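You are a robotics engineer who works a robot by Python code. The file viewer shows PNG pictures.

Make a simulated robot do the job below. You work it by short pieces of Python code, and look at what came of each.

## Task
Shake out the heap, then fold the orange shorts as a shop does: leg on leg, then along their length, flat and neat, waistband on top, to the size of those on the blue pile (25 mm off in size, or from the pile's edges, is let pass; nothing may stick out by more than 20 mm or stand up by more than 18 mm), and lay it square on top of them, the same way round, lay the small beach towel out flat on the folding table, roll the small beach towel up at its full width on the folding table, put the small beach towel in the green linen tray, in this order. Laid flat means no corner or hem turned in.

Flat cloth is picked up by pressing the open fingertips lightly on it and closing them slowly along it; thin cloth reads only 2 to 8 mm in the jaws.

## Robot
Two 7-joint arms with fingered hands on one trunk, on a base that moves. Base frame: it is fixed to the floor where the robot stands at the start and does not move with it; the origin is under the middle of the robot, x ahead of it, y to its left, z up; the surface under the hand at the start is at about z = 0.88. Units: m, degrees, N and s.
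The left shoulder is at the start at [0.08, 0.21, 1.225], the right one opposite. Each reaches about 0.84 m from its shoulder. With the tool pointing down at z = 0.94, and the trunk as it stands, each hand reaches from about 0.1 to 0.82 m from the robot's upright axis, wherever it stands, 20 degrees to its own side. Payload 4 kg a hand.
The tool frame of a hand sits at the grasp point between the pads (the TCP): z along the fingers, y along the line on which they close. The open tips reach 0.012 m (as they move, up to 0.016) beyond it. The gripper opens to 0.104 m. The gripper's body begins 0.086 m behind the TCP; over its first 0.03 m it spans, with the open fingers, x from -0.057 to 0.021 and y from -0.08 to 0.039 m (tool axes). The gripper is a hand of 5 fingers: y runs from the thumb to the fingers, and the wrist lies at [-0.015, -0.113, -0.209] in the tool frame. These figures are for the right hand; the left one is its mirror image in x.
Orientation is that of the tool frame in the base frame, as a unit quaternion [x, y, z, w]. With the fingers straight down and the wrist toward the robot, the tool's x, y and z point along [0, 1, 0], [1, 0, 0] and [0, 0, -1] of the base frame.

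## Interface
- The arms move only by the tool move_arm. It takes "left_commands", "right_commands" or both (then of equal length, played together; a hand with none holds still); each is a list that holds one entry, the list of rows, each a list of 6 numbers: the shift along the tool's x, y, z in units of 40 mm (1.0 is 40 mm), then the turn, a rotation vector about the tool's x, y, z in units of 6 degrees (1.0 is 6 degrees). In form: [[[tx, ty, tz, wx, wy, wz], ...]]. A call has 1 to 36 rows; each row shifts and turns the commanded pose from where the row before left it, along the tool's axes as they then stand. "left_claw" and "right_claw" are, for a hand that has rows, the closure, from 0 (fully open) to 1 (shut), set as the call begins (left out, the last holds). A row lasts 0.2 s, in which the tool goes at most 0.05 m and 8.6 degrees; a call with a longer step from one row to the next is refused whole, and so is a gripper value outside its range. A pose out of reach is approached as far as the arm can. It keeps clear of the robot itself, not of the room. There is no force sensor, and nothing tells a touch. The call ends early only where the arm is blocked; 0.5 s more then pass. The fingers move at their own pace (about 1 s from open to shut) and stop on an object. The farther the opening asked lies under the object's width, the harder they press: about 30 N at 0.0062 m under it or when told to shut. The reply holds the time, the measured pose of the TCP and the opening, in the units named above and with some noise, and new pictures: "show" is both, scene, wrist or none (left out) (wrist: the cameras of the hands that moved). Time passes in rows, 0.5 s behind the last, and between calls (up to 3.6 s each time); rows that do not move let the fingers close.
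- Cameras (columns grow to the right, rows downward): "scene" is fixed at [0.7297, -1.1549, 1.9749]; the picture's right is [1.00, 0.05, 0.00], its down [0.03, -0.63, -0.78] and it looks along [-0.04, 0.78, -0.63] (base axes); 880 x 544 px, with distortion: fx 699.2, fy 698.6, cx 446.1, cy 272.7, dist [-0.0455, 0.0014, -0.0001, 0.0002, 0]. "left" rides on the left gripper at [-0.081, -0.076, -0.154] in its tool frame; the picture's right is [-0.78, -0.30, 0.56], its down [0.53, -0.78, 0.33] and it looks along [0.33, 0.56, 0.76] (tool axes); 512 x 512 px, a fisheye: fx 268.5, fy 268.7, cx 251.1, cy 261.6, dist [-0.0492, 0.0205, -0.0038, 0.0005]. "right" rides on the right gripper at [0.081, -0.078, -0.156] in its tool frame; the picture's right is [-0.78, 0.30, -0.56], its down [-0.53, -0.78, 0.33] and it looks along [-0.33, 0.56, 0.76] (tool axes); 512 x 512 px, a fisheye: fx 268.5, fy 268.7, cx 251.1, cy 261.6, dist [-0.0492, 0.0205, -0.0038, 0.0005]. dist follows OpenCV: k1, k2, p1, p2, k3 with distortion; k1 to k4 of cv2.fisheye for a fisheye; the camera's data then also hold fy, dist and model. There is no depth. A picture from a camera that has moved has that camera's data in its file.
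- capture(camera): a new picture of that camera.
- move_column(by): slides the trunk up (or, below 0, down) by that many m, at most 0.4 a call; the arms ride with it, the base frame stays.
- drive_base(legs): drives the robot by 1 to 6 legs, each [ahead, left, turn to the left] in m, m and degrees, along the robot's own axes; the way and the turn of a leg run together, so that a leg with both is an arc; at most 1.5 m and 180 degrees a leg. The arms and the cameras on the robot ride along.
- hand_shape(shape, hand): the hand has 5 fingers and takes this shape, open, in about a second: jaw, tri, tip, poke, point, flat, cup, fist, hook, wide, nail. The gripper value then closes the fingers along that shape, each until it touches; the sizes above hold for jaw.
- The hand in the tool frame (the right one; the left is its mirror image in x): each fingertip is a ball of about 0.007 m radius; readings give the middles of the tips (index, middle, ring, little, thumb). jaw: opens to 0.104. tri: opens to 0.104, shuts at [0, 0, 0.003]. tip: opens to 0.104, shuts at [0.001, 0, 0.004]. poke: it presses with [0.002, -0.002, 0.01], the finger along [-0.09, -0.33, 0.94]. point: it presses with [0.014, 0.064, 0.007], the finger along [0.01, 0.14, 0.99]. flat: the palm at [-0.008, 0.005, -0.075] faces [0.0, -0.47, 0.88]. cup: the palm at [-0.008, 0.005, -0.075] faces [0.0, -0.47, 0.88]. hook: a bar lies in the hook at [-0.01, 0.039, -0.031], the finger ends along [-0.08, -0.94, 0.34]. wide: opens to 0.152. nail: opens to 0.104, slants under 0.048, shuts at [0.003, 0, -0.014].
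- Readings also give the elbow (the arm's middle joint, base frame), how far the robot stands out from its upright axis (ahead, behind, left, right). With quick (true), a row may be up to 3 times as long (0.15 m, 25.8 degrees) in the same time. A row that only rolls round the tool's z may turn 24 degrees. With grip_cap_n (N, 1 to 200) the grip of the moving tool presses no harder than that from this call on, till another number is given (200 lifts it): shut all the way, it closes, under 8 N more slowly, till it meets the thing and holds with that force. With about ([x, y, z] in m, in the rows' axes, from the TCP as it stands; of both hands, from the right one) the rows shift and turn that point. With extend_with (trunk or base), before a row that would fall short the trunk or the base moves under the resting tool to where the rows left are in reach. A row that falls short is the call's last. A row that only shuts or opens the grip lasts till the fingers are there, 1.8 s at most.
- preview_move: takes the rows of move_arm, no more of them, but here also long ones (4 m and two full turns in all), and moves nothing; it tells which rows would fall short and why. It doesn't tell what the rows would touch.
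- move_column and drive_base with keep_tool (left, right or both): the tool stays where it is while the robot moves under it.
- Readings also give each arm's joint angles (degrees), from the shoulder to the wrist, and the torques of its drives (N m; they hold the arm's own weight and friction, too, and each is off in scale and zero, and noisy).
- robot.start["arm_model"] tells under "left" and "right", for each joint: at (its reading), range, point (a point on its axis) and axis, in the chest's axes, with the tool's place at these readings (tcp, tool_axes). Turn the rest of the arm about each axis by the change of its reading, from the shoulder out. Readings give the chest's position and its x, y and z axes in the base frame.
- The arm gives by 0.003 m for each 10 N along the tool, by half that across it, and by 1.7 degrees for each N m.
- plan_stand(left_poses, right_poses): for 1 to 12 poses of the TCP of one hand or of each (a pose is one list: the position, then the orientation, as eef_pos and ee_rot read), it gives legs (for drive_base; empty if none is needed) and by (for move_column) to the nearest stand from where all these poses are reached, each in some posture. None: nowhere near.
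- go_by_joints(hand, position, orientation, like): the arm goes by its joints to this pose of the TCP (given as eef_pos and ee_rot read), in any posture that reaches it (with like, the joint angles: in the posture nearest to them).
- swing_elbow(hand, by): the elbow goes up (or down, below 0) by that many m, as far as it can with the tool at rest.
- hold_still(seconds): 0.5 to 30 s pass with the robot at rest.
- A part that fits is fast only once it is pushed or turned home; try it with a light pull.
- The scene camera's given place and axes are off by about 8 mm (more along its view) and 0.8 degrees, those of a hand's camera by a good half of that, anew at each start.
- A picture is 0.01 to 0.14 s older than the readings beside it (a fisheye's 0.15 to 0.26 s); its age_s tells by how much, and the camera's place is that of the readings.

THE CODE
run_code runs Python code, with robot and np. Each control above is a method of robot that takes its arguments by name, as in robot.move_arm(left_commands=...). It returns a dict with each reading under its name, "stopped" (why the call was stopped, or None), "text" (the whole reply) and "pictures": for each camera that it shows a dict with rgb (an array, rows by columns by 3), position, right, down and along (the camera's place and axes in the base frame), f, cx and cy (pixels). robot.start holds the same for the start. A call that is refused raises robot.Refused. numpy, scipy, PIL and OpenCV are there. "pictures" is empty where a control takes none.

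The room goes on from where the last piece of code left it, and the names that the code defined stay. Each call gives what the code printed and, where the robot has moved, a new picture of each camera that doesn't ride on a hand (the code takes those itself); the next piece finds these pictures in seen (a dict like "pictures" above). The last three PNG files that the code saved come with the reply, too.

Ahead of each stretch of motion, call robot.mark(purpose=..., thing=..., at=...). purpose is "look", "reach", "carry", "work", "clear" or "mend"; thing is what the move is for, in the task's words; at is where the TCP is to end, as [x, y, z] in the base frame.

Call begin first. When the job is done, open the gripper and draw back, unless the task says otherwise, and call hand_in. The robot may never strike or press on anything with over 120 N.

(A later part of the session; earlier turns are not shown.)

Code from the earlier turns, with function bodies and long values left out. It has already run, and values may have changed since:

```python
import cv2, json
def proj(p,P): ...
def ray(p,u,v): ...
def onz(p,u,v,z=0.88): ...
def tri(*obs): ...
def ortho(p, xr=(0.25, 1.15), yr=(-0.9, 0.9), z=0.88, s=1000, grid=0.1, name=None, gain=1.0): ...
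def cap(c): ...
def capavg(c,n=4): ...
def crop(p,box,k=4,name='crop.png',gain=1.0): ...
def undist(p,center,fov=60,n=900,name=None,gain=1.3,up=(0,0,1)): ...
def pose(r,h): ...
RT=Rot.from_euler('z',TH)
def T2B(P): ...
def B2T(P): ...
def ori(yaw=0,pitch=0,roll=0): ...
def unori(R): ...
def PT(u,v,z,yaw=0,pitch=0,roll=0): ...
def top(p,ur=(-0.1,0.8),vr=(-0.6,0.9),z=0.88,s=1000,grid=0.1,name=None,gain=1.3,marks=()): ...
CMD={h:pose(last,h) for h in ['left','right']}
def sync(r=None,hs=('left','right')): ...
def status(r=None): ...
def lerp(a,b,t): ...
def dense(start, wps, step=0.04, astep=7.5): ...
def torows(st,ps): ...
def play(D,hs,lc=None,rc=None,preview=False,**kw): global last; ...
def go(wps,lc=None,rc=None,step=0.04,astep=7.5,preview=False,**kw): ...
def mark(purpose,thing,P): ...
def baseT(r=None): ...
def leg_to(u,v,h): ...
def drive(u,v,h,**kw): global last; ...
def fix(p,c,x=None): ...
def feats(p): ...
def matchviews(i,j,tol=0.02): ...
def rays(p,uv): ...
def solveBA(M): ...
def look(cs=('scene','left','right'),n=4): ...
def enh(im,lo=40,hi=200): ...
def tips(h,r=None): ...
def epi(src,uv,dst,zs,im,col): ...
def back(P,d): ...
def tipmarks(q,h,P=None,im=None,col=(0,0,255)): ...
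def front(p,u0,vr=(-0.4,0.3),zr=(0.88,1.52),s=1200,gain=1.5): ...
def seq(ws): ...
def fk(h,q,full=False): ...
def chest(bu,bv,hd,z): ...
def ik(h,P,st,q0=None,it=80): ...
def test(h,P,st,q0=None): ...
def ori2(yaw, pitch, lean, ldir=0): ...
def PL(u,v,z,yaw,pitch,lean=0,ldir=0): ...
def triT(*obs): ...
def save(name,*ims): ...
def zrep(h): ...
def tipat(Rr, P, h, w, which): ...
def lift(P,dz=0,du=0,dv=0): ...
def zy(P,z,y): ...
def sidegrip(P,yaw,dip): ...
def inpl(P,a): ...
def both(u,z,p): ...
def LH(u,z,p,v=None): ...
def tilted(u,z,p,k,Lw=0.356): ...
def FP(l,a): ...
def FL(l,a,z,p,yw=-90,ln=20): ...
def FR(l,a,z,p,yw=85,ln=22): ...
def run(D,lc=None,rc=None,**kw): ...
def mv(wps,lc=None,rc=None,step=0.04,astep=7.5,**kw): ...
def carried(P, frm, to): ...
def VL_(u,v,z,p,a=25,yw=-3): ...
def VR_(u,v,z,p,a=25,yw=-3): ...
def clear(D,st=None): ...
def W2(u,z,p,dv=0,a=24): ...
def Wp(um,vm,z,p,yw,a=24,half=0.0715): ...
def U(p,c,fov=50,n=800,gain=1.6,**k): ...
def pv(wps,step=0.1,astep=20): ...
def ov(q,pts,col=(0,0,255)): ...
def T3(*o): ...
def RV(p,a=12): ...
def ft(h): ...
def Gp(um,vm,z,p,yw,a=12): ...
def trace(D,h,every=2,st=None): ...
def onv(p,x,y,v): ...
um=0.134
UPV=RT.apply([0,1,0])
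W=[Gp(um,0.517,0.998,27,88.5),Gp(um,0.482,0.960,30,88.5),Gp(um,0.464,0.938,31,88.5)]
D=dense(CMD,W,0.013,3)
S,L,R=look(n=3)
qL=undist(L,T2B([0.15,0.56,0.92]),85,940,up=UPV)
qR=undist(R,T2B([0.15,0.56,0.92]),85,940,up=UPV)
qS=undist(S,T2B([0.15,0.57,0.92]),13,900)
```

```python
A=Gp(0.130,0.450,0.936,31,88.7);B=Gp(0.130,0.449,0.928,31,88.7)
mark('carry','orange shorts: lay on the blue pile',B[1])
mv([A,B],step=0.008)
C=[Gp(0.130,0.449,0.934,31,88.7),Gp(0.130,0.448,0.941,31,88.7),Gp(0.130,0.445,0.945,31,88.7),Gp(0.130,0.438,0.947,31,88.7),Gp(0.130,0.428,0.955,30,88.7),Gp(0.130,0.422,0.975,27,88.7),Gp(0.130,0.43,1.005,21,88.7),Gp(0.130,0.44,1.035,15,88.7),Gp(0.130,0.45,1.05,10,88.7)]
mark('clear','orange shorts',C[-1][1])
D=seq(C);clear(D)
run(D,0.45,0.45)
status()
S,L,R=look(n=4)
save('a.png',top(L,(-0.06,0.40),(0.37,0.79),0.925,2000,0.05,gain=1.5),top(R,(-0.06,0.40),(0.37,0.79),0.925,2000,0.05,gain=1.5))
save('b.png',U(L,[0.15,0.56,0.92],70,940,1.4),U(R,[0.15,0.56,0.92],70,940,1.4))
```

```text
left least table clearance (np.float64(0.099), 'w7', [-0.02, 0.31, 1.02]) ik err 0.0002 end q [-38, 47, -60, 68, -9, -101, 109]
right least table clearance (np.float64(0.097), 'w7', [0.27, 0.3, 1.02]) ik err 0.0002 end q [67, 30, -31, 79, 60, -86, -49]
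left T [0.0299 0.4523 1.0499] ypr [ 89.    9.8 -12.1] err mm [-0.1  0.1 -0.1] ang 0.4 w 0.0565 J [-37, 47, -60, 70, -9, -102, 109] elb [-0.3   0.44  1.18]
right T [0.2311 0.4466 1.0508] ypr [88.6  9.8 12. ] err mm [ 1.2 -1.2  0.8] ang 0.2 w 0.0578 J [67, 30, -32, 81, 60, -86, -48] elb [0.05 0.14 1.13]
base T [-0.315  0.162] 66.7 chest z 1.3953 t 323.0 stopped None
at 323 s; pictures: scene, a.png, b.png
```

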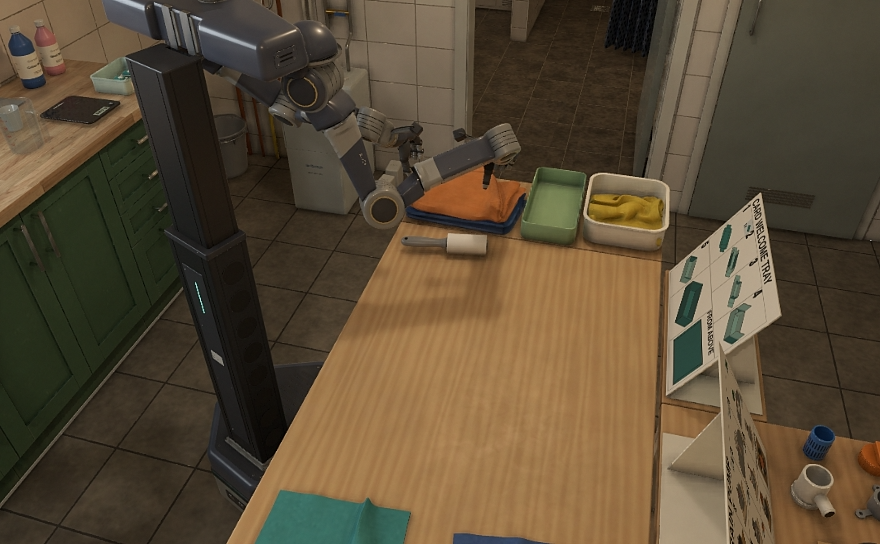

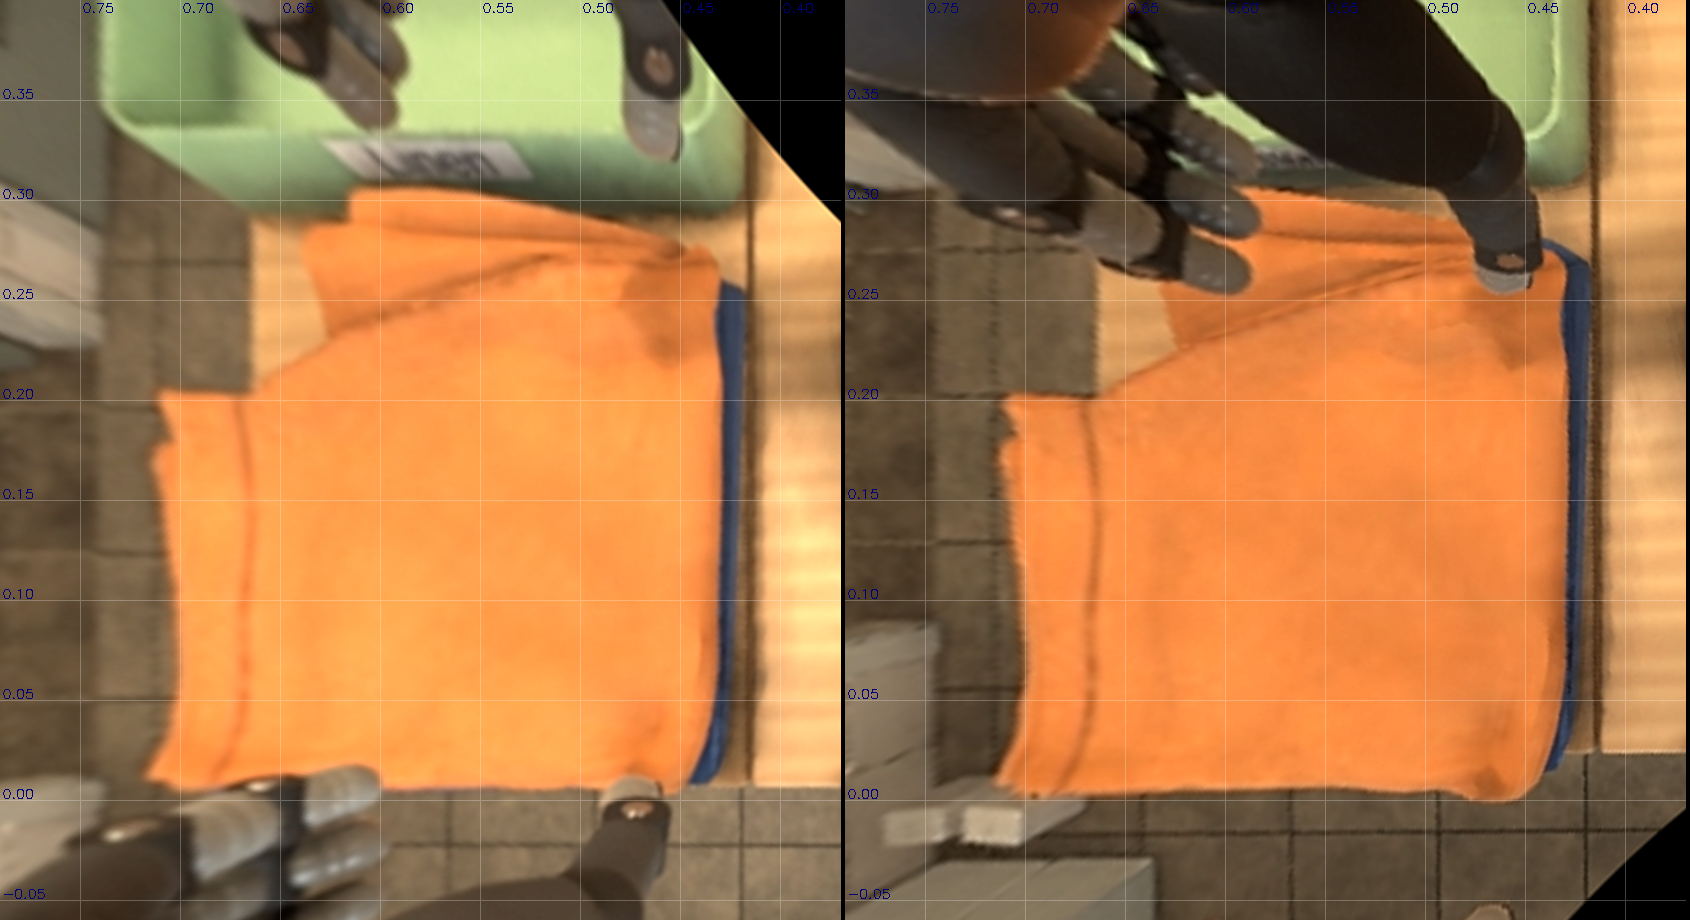

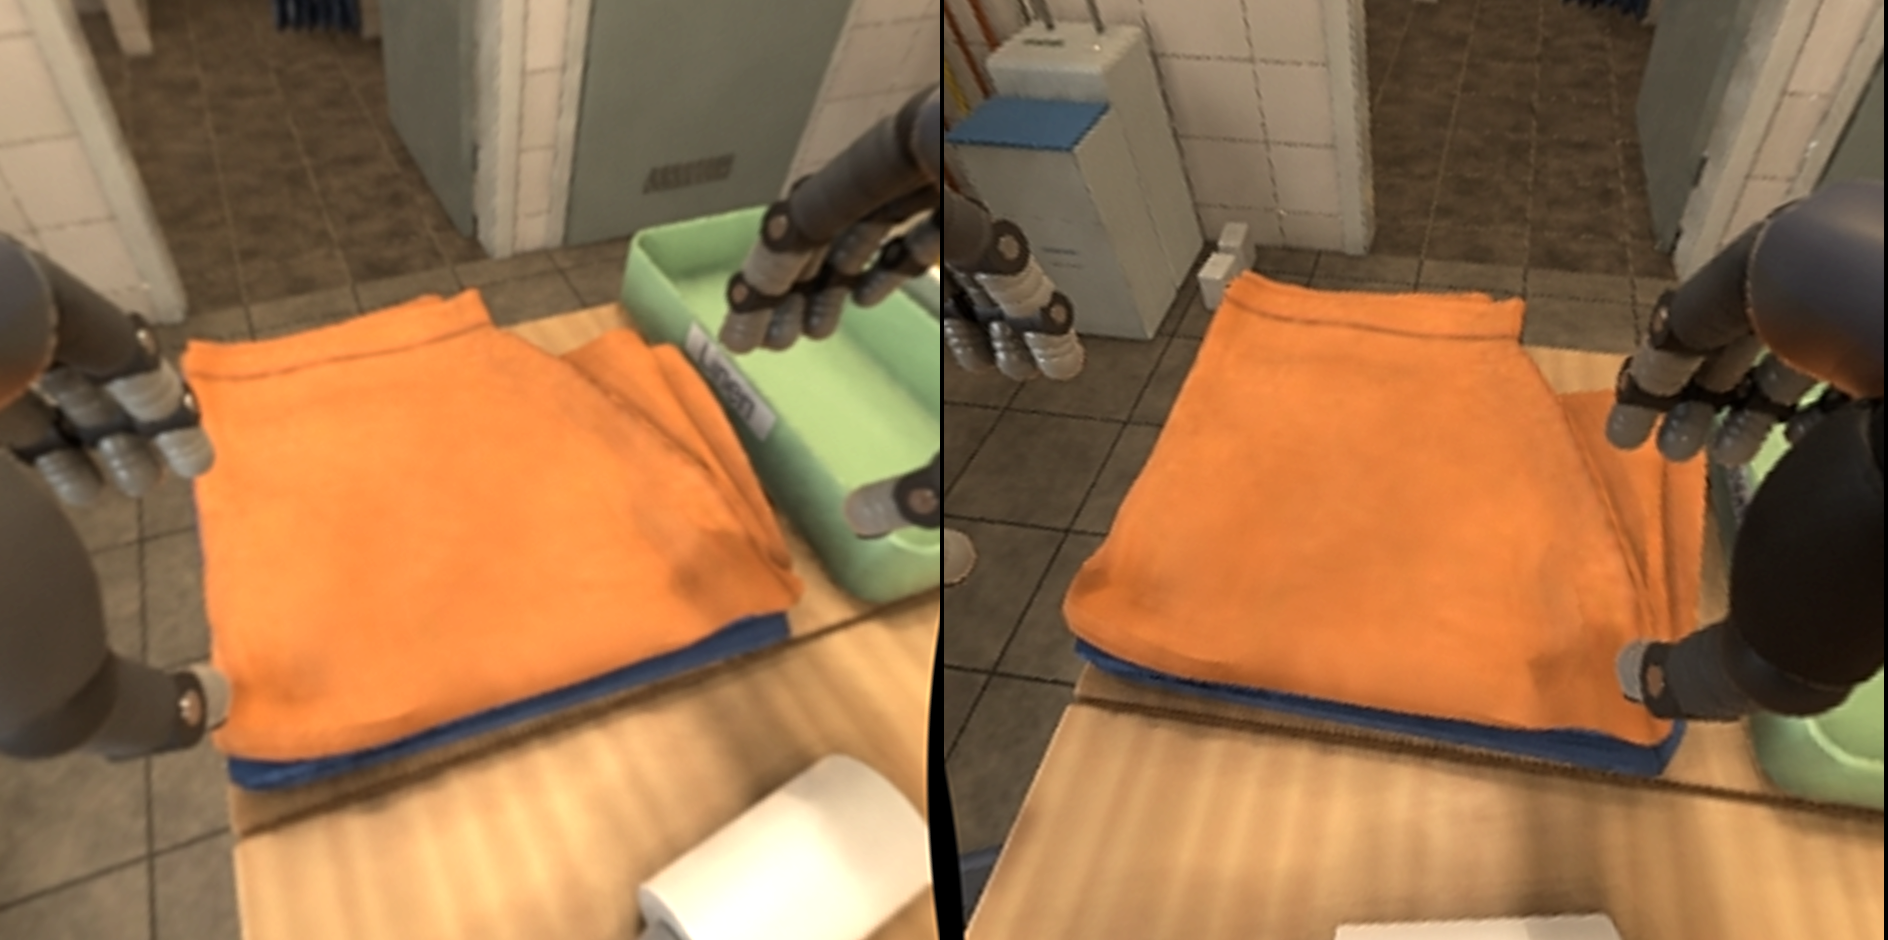

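```python
S,L,R=look(n=10)
from scipy import ndimage as ndi
def sweep(A,B,ur,vr,zs,s=1000,win=21):
    sc=[]
    for z in zs:
        a=top(A,ur,vr,z,s,0,gain=1).astype(float).sum(2);b=top(B,ur,vr,z,s,0,gain=1).astype(float).sum(2)
        a=ndi.gaussian_filter(a,1)-ndi.gaussian_filter(a,5);b=ndi.gaussian_filter(b,1)-ndi.gaussian_filter(b,5)
        f=lambda x:ndi.gaussian_filter(x,win/3)
        sc.append(f(a*b)/np.sqrt(f(a*a)*f(b*b)+1e-6))
    sc=np.array(sc);return np.array(zs)[sc.argmax(0)],sc.max(0)
zs=np.arange(0.90,0.96,0.001)
Z,Q=sweep(L,R,(-0.01,0.32),(0.42,0.73),zs,1000,30)
us=np.arange(0.30,0.0,-0.02);vs=np.arange(0.71,0.43,-0.02)
print('      ',' '.join(f'{v:4.2f}' for v in vs))
for u in us: print(f'{u:5.2f} ',' '.join((f'{(Z[int((0.32-u)*1000),int((0.73-v)*1000)]-0.907)*1000:4.0f}' if Q[int((0.32-u)*1000),int((0.73-v)*1000)]>0.45 else '   .') for v in vs))
qL=undist(L,T2B([0.15,0.56,0.92]),70,940,gain=1.4);qR=undist(R,T2B([0.15,0.56,0.92]),70,940,gain=1.4)
print('waist inner',T3((qL,188,343),(qR,303,272)))
print('waist outer',T3((qL,476,290),(qR,578,299)))
print('waist outer2',T3((qL,440,296),(qR,545,294)))
print('stitch outer',T3((qL,490,322),(qR,576,341)))
print('crease outer',T3((qL,800,590),(qR,722,738)))
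save('a.png',U(S,[0.15,0.55,0.92],13,900,1.5),U(R,[0.02,0.47,0.925],25,900,1.4))
```

```text
0.71 0.69 0.67 0.65 0.63 0.61 0.59 0.57 0.55 0.53 0.51 0.49 0.47 0.45
 0.30     .    .    .    .    .    .   15   20   22   22    .    .    .    .
 0.28     .    .    .    .    .    .    .   20   22   22   23    .    .    .
 0.26    -7   -6    .    .    .    .    .    .   27   26   27    .    .   -7
 0.24    -7    3   19   31   52    .    .   33   32   31   31   32   31   -7
 0.22     .   22   24   28   31   33   35   35   29   28   21   22   22   -7
 0.20    22   23   24   26   29   31   30   25   23   22   21   21   22   17
 0.18    14   19   22   22   23   24   23   22   22   24   24   23   26   29
 0.16    15    4   14   18   21   22   23   22   22   22   21   23   25   30
 0.14     3   17   18   19   22   24   22   21   22   24   22   22   25   31
 0.12     2   16   22   29   42   52   25   23   22   22   22   23   27   34
 0.10     2   16   23   20   20   22   24   24   21   20   21   21   24   27
 0.08     6   17   19   19   21   24   24   25   25   25   24   23   23   29
 0.06     6   16   19   19   21   22   24   25   26   26   27   27   25   32
 0.04     6   27   24   29   39   41   46   22   23   24   25   25   23   29
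 0.02    26   27   31    .   39   40   17   18   18   20   22   22    .   26
waist inner (array([0.0108, 0.7126, 0.9253]), array([0.5, 0.5]))
waist outer (array([0.2008, 0.6983, 0.933 ]), array([0.6, 0.6]))
waist outer2 (array([0.1792, 0.712 , 0.9239]), array([0.8, 0.8]))
stitch outer (array([0.2022, 0.6721, 0.9229]), array([1.4, 1.4]))
crease outer (array([0.2716, 0.4341, 0.9275]), array([1.4, 1.4]))
at 323 s; pictures: a.png
```

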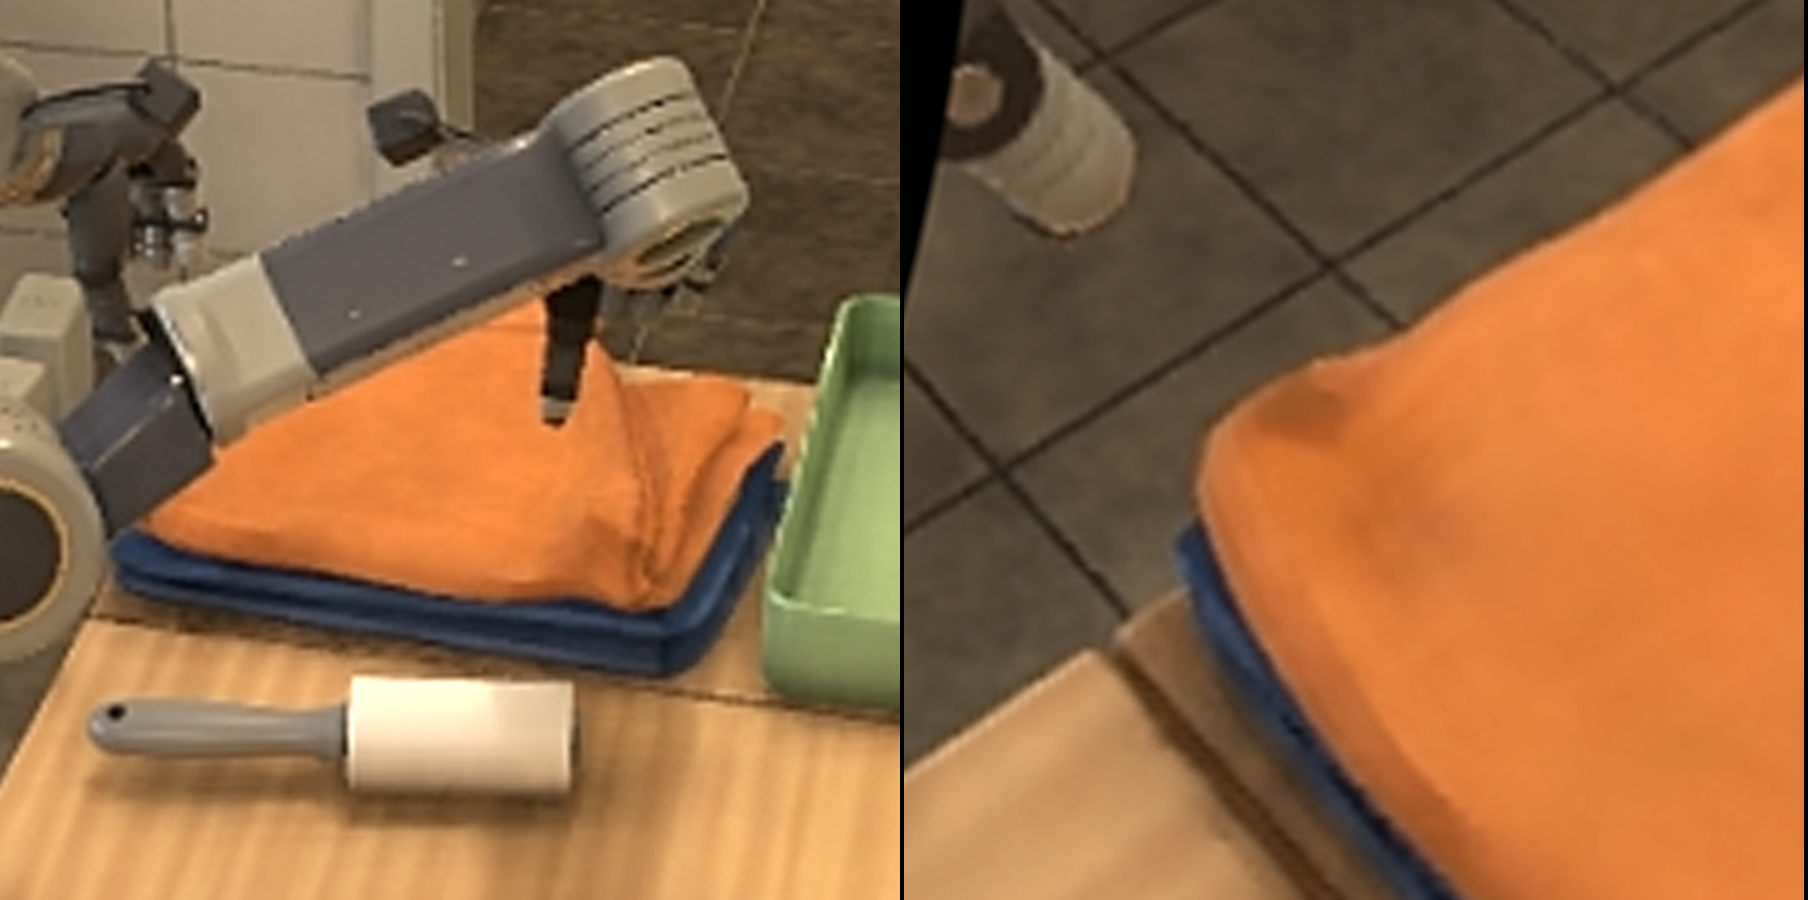

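```python
def hmap(A,B,ur,vr,zs,win=18,s=1000,z0=0.907,lim=(0,0.045),qmin=0.5,k=3):
    Z,Q=sweep(A,B,ur,vr,zs,s,win)
    im=cv2.applyColorMap((np.clip((Z-z0-lim[0])/(lim[1]-lim[0]),0,1)*255).astype(np.uint8),cv2.COLORMAP_JET)[...,::-1].copy()
    im[Q<qmin]=60
    im=cv2.resize(im,None,fx=k,fy=k,interpolation=cv2.INTER_NEAREST)
    for u in np.arange(np.ceil(ur[0]/0.02)*0.02,ur[1],0.02):
        for v in np.arange(np.ceil(vr[0]/0.02)*0.02,vr[1],0.02):
            i,j=int((ur[1]-u)*s),int((vr[1]-v)*s)
            if 0<=i<Z.shape[0] and 0<=j<Z.shape[1] and Q[i,j]>=qmin: cv2.putText(im,f'{(Z[i,j]-z0)*1000:.0f}',(j*k-8,i*k+4),0,0.42,(0,0,0),1)
    return im,Z,Q
im,Z,Q=hmap(L,R,(-0.01,0.32),(0.42,0.73),np.arange(0.905,0.955,0.001),15)
save('a.png',im,top(R,(-0.01,0.32),(0.42,0.73),0.93,3000,0.02,gain=1.3))
```

```text
at 323 s; pictures: a.png
```

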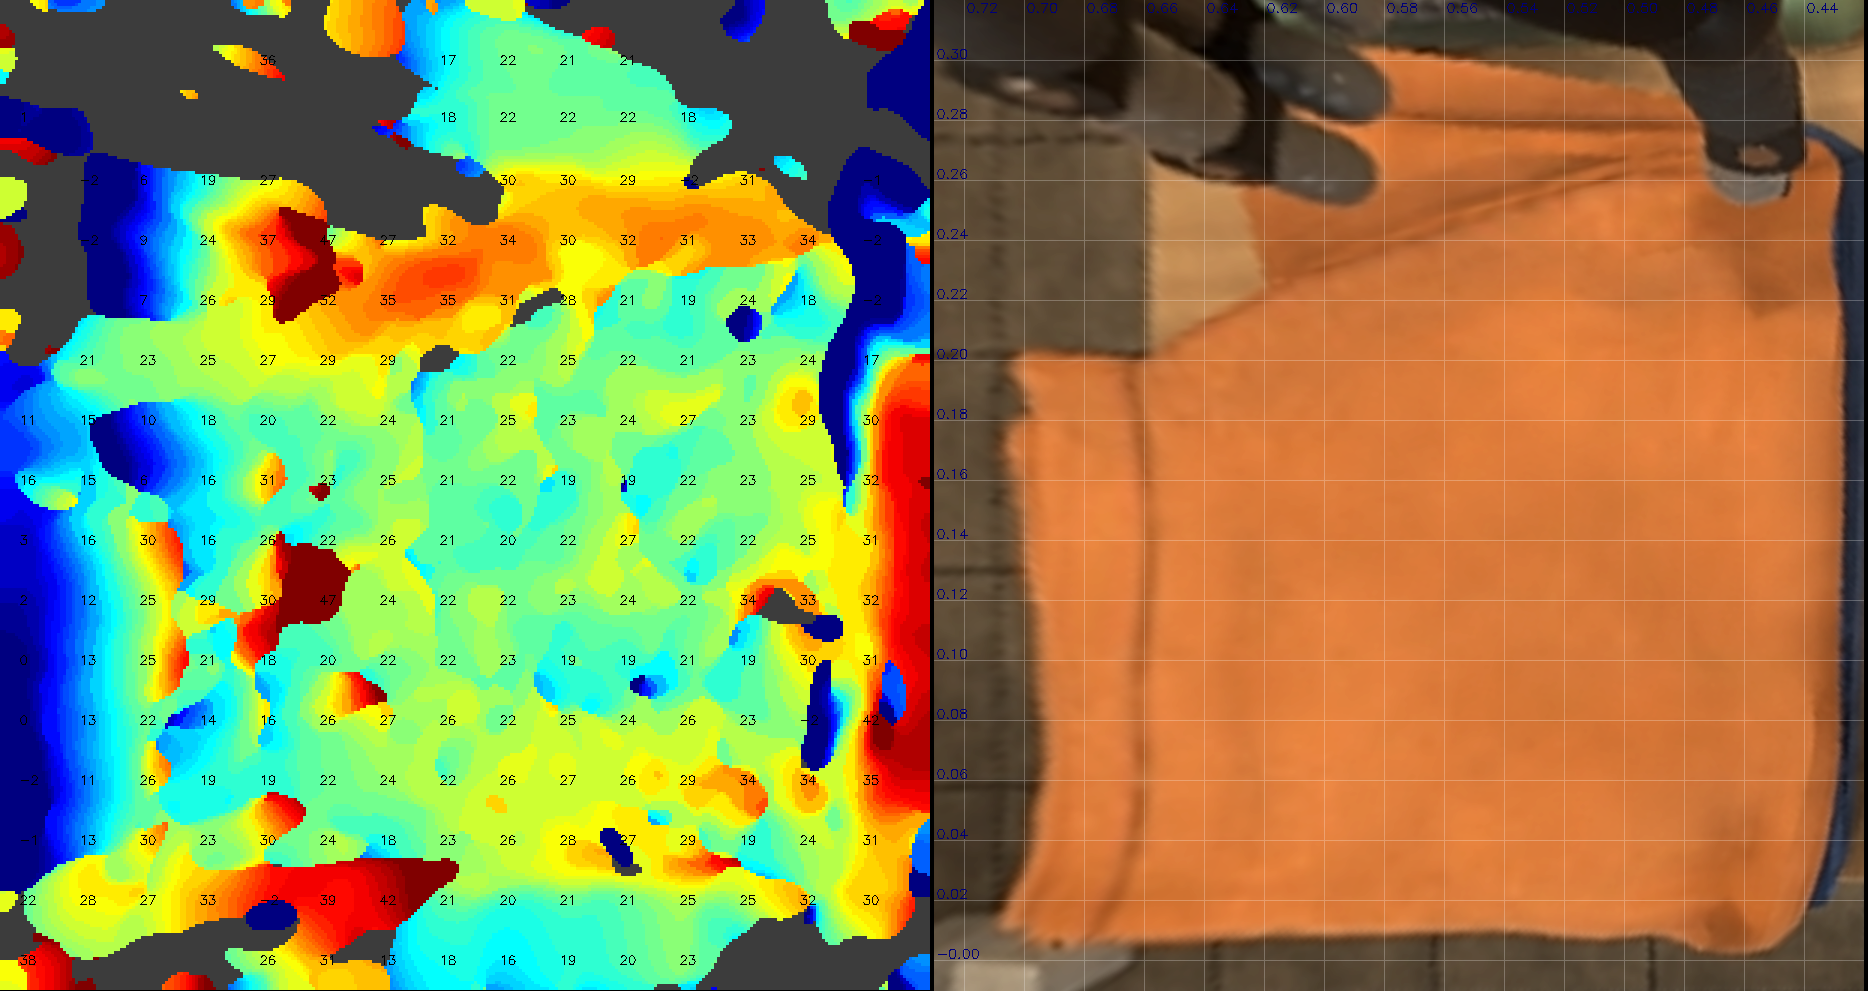

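```python
mark('work','orange shorts: pat flat',CMD['right'])
try:
    last=robot.hand_shape(shape='flat',hand='both')
except robot.Refused as e:
    print(e);last=robot.hand_shape(shape='flat',hand='left');last=robot.hand_shape(shape='flat',hand='right')
print(last['left_fingertips'],last['right_fingertips'],last['left_gripper_width'],last['right_gripper_width'])
status()
S,L,R=look(n=2)
save('a.png',L['rgb'],R['rgb'],U(S,[0.15,0.5,1.05],18,700,1.5))
```

```text
no such shape or hand
[[-0.0112, 0.0964, -0.0237], [0.0114, 0.1057, -0.0197], [0.0339, 0.0992, -0.0238], [0.0549, 0.0758, -0.0373], [-0.0395, 0.0557, -0.0466]] [[0.0104, 0.0938, -0.0228], [-0.0096, 0.1051, -0.0171], [-0.0321, 0.094, -0.0214], [-0.0533, 0.0712, -0.0309], [0.0448, 0.0559, -0.0476]] 0.0 0.0958
left T [0.03   0.4523 1.05  ] ypr [ 89.    9.9 -12.1] err mm [0.  0.1 0. ] ang 0.3 w 0.0 J [-37, 47, -60, 70, -9, -102, 109] elb [-0.3   0.44  1.18]
right T [0.2302 0.4456 1.0498] ypr [88.6  9.8 12. ] err mm [ 0.2 -2.2 -0.2] ang 0.2 w 0.0958 J [68, 30, -32, 81, 60, -86, -48] elb [0.05 0.14 1.13]
base T [-0.315  0.162] 66.7 chest z 1.3953 t 324.8 stopped None
at 325 s; pictures: scene, a.png
```

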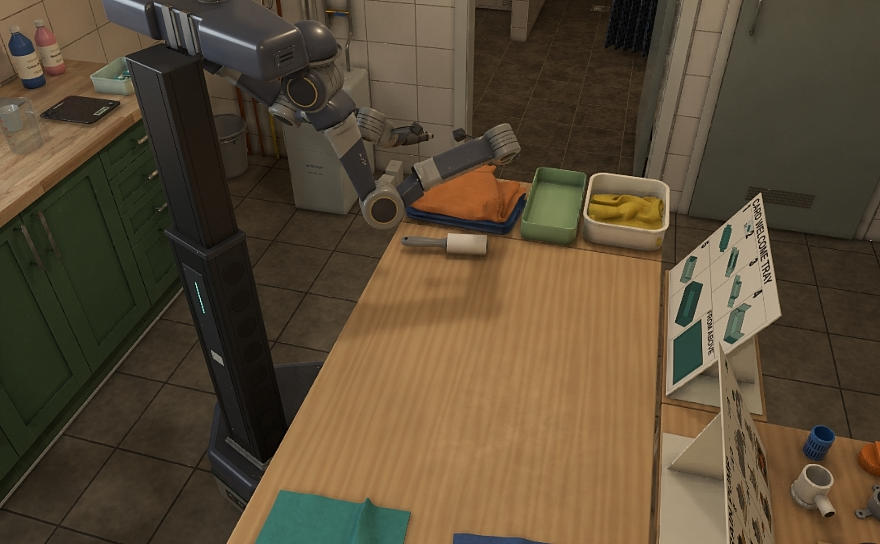

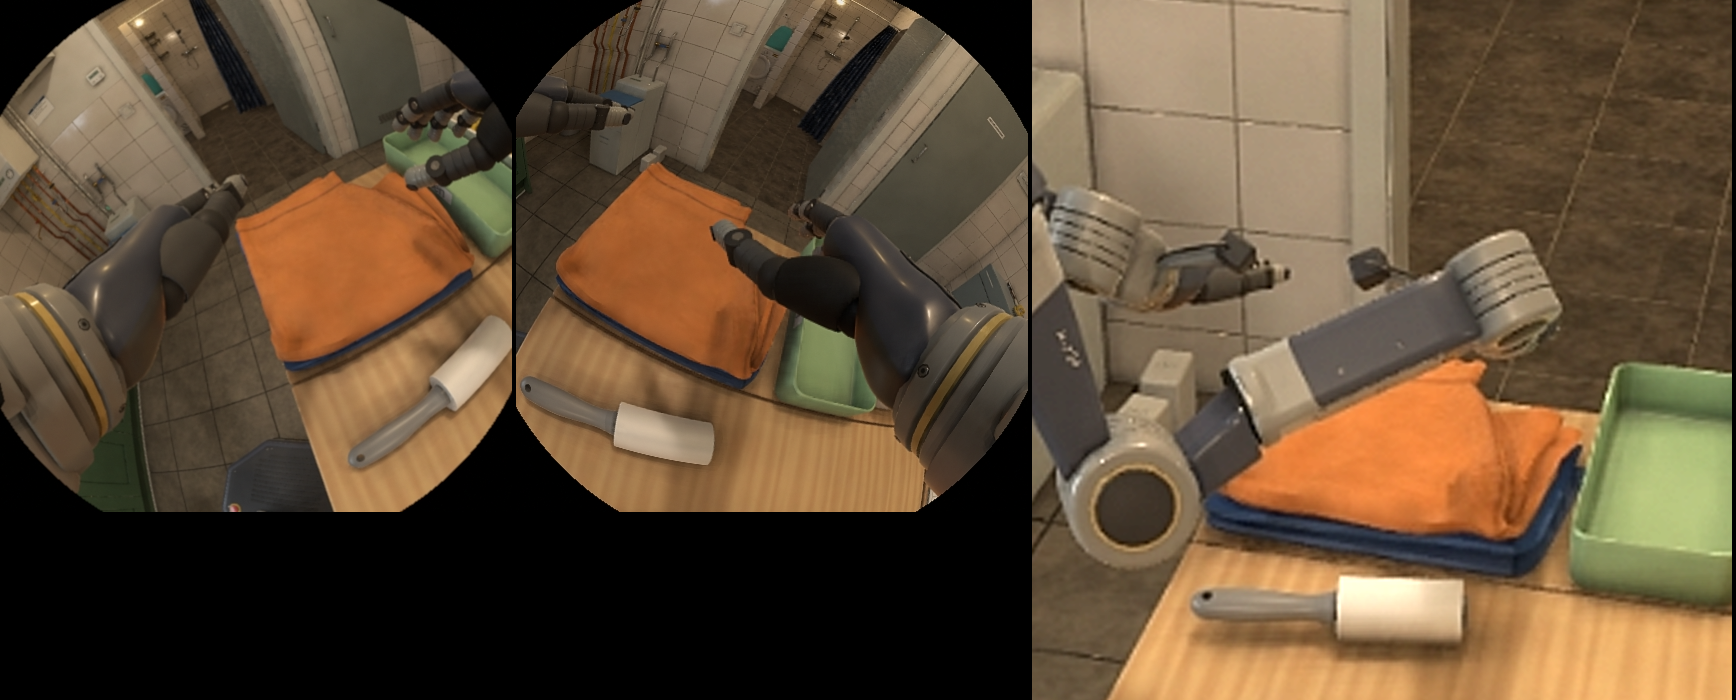

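```python
def palm(h,u,v,z,yaw,pitch):
    Rr=ori(yaw,pitch,0);sx=-1 if h=='left' else 1
    return (T2B([u,v,z])-Rr.apply([-0.008*sx,0.005,-0.075]),Rr)
def pts_(h,P):
    sx=-1 if h=='left' else 1
    d={'cam':[0.081*sx,-0.078,-0.156],'wrist':[-0.015*sx,-0.113,-0.209],'mid':[-0.011*sx,0.106,-0.02],'little':[-0.055*sx,0.076,-0.037],'thumb':[0.04*sx,0.056,-0.047]}
    print(h,{k:B2T(P[0]+P[1].apply(v)).round(3).tolist() for k,v in d.items()})
FR=palm('right',0.247,0.50,0.930,103,26);FL=palm('left',0.035,0.45,0.930,76,27)
pts_('right',FR);pts_('left',FL)
FR2=palm('right',0.15,0.44,0.935,95,26)
pts_('right',FR2)
for cz in (1.395,1.33):
    for h,P in (('left',FL),('right',FR),('right',FR2)): test(h,P,(-0.315,0.162,66.7,cz),last[h+'_joint angles'])
save('a.png',top(R,(-0.02,0.34),(0.25,0.5),0.906,2500,0.02),top(L,(-0.02,0.34),(0.25,0.5),0.906,2500,0.02))
```

```text
right {'cam': [0.185, 0.373, 0.966], 'wrist': [0.291, 0.341, 0.999], 'mid': [0.224, 0.613, 0.925], 'little': [0.275, 0.589, 0.927], 'thumb': [0.187, 0.546, 0.927]}
left {'cam': [0.095, 0.321, 0.964], 'wrist': [-0.012, 0.291, 0.996], 'mid': [0.06, 0.562, 0.927], 'little': [0.009, 0.539, 0.928], 'thumb': [0.096, 0.495, 0.928]}
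right {'cam': [0.071, 0.323, 0.971], 'wrist': [0.171, 0.276, 1.004], 'mid': [0.143, 0.555, 0.93], 'little': [0.19, 0.524, 0.932], 'thumb': [0.097, 0.494, 0.932]}
left [0.05  0.477 0.861] err 11.2 q [-68, 49, -65, 3, -12, -65, 125] elbow [-0.26  0.33  1.19] wrist [-0.03  0.29  1.  ]
right [0.233 0.526 0.86 ] err 0.1 q [47, 37, -26, 22, 93, -62, -114] elbow [0.07 0.2  1.14] wrist [0.29 0.34 1.  ]
right [0.14  0.468 0.865] err 0.0 q [72, 5, -33, 64, 73, -61, -101] elbow [-0.08  0.14  1.1 ] wrist [0.17 0.27 1.  ]
left [0.05  0.477 0.861] err 0.1 q [-55, 48, -68, 28, -15, -81, 116] elbow [-0.27  0.38  1.12] wrist [-0.01  0.29  1.  ]
right [0.233 0.526 0.86 ] err 0.0 q [55, 31, -30, 45, 83, -65, -96] elbow [0.05 0.17 1.07] wrist [0.29 0.34 1.  ]
right [0.14  0.468 0.865] err 0.0 q [73, 2, -33, 79, 65, -67, -89] elbow [-0.1   0.14  1.03] wrist [0.17 0.27 1.  ]
at 325 s; pictures: a.png
```

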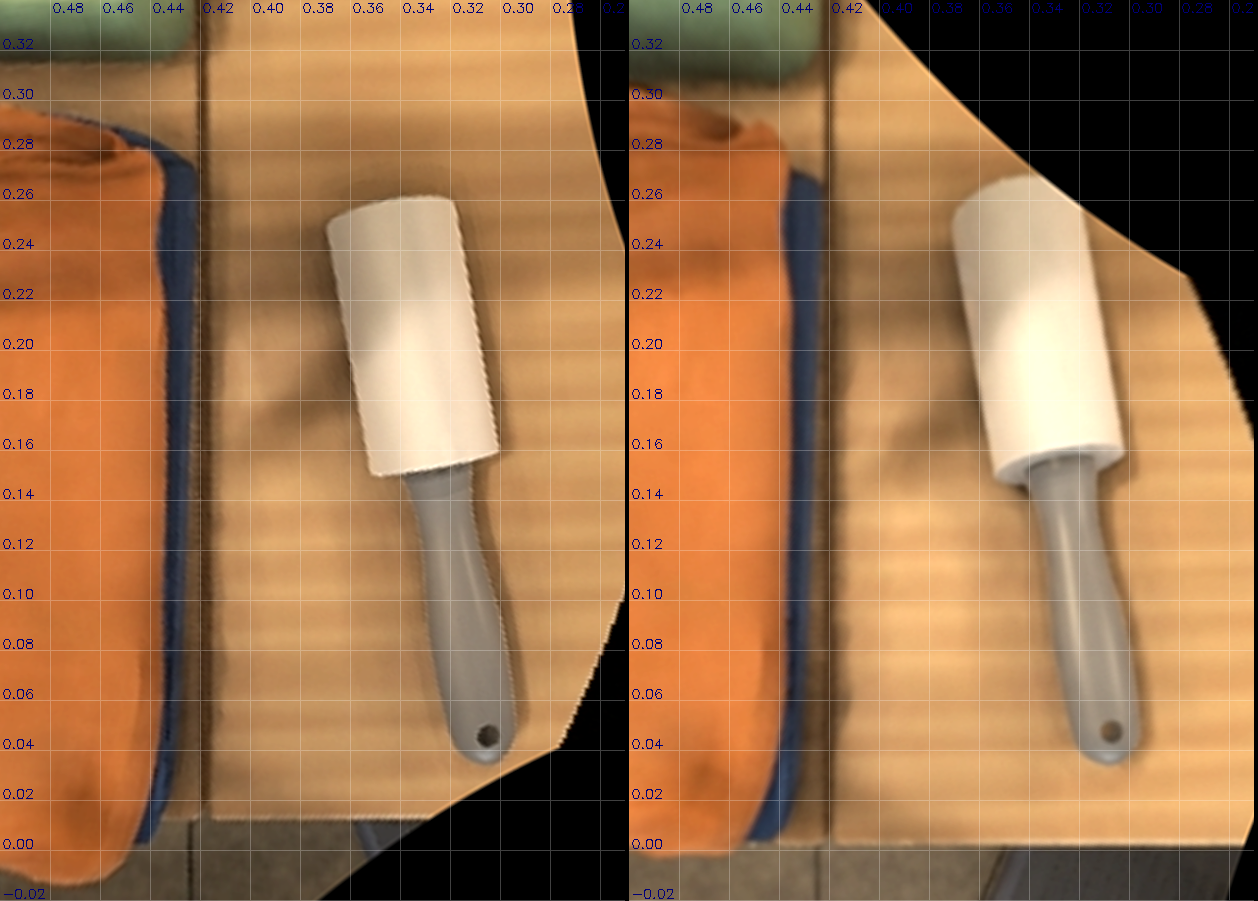

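```python
FR=palm('right',0.247,0.495,0.932,103,25);FL=palm('left',0.028,0.40,0.934,80,24)
pts_('right',FR);pts_('left',FL)
mark('work','orange shorts: pat flat',FR)
last=robot.move_column(by=-0.07);sync()
W=[(lift(FL,0.03),lift(FR,0.03)),(lift(FL,0.008),lift(FR,0.008),0.011),(FL,FR,0.004)]
D=dense(CMD,W,0.03,6);clear(D);print(len(D['left']))
run(D)
status();zrep('left');zrep('right')
S,L,R=look(n=2)
save('a.png',L['rgb'],R['rgb'],U(S,[0.15,0.5,0.95],16,800,1.5))
```

```text
right {'cam': [0.185, 0.368, 0.97], 'wrist': [0.291, 0.337, 1.004], 'mid': [0.224, 0.608, 0.925], 'little': [0.275, 0.584, 0.928], 'thumb': [0.187, 0.541, 0.928]}
left {'cam': [0.097, 0.277, 0.974], 'wrist': [-0.007, 0.241, 1.008], 'mid': [0.045, 0.513, 0.925], 'little': [-0.004, 0.487, 0.928], 'thumb': [0.085, 0.449, 0.929]}
left least table clearance (np.float64(0.049), 'w7', [0.0, 0.3, 0.97]) ik err 0.0002 end q [-61, 49, -65, 28, -9, -88, 118]
right least table clearance (np.float64(0.045), 'w7', [0.27, 0.39, 0.97]) ik err 0.0001 end q [56, 30, -30, 48, 80, -66, -94]
8
left T [0.04   0.4224 0.8673] ypr [80.  24.6  0.1] err mm [-0.4 -1.8  3.8] ang 0.6 w 0.0 J [-60, 48, -64, 32, -12, -90, 117] elb [-0.26  0.36  1.12]
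right T [0.2337 0.5209 0.863 ] ypr [103.3  25.4  -0.2] err mm [0.6 1.2 1.1] ang 0.5 w 0.0 J [55, 30, -28, 49, 80, -66, -94] elb [0.04 0.17 1.06]
base T [-0.315  0.162] 66.7 chest z 1.3248 t 328.3 stopped None
left cmd z 0.8635 z 0.8673 tips z [0.9296 0.927  0.9312 0.9328 0.9345] w 0.0 tq [-0.29, 11.22, 1.67, 2.54, -0.31, 0.07, -0.2]
right cmd z 0.8619 z 0.863 tips z [0.9282 0.9264 0.9274 0.9279 0.9302] w 0.0 tq [-1.62, 7.98, 0.66, 2.86, 0.23, -0.1, -0.1]
at 329 s; pictures: scene, a.png
```

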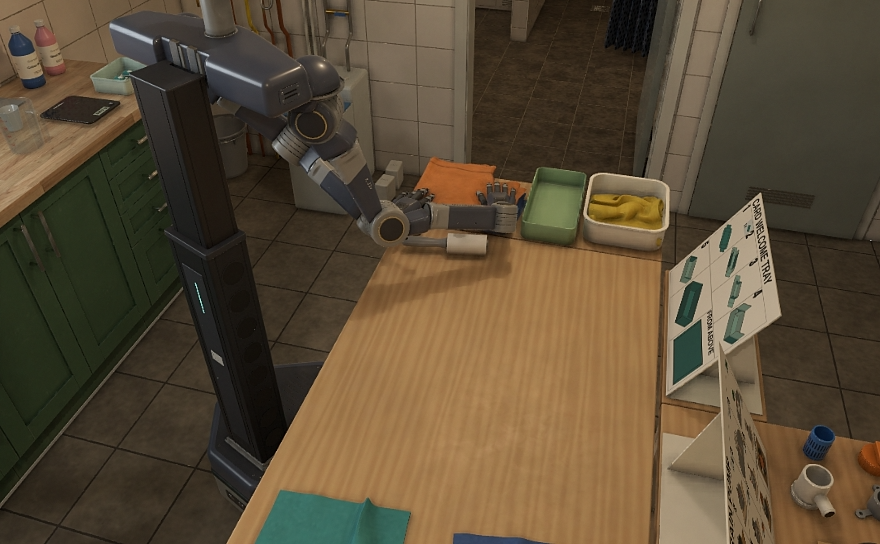

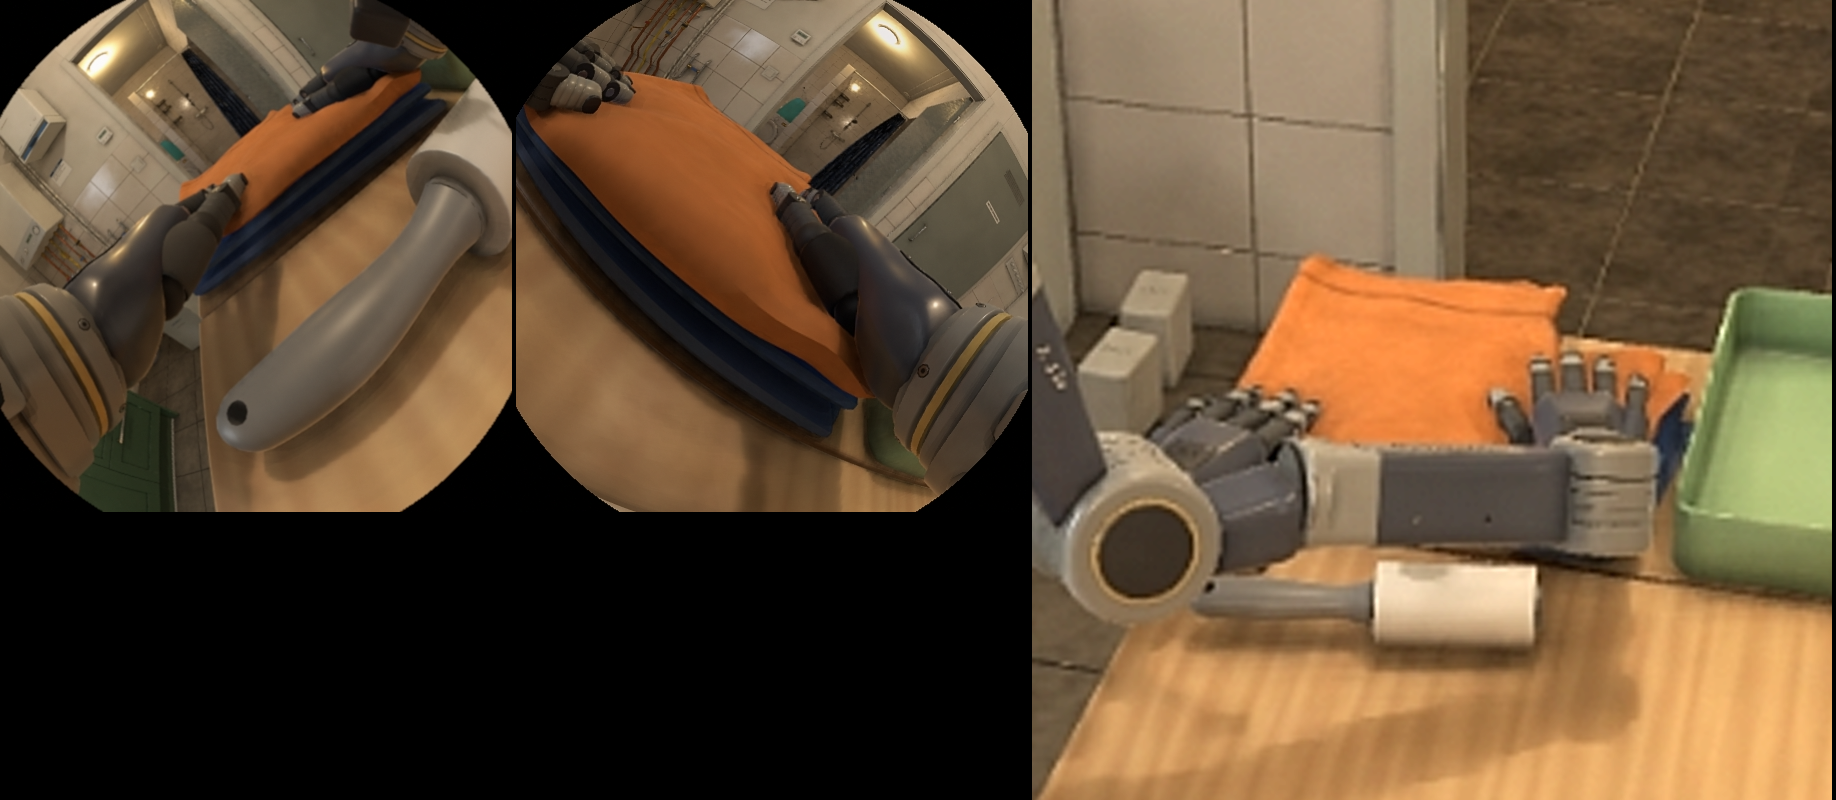

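```python
mv([(None,lift(FR,-0.004))],step=0.002);zrep('right')
VL1=palm('left',0.035,0.42,1.09,82,12);VR1=palm('right',0.25,0.43,1.09,98,12)
pts_('left',VL1);pts_('right',VR1)
W=[(lift(FL,0.012),lift(FR,0.01),0.008),(lift(FL,0.045),lift(FR,0.045),0.02),(VL1,VR1)]
D=dense(CMD,W,0.035,6);clear(D)
mark('clear','orange shorts',VR1)
run(D);status()
S,L,R=look(n=10)
im,Z,Q=hmap(L,R,(-0.01,0.32),(0.42,0.73),np.arange(0.905,0.955,0.001),15)
save('a.png',im,top(R,(-0.01,0.32),(0.42,0.73),0.93,3000,0.02,gain=1.3))
save('b.png',U(L,[0.15,0.56,0.92],70,940,1.4),U(R,[0.15,0.56,0.92],70,940,1.4))
```

```text
right cmd z 0.8579 z 0.861 tips z [0.9255 0.9249 0.9259 0.9263 0.9284] w 0.0 tq [-0.82, 6.67, 0.47, 1.76, -0.41, 0.18, -0.12]
left {'cam': [0.109, 0.311, 1.152], 'wrist': [0.008, 0.279, 1.197], 'mid': [0.047, 0.53, 1.057], 'little': [-0.001, 0.503, 1.068], 'thumb': [0.09, 0.468, 1.073]}
right {'cam': [0.176, 0.321, 1.152], 'wrist': [0.277, 0.289, 1.197], 'mid': [0.238, 0.54, 1.057], 'little': [0.286, 0.513, 1.068], 'thumb': [0.195, 0.478, 1.073]}
left least table clearance (np.float64(0.055), 'w7', [0.0, 0.3, 0.98]) ik err 0.0002 end q [-46, 57, -57, 59, -4, -107, 97]
right least table clearance (np.float64(0.048), 'w7', [0.27, 0.39, 0.97]) ik err 0.0001 end q [69, 32, -32, 86, 61, -88, -57]
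left T [0.0442 0.4282 1.016 ] ypr [82.  11.9 -0.1] err mm [-0.2 -1.3  0.4] ang 0.1 w 0.0 J [-45, 56, -58, 61, -4, -108, 97] elb [-0.25  0.42  1.15]
right T [0.2398 0.4405 1.0143] ypr [98.3 12.2 -0.2] err mm [-0.8  1.1 -1.3] ang 0.4 w 0.0959 J [70, 32, -33, 87, 62, -88, -56] elb [0.05 0.13 1.06]
base T [-0.315  0.162] 66.7 chest z 1.3236 t 332.6 stopped None
at 333 s; pictures: scene, a.png, b.png
```

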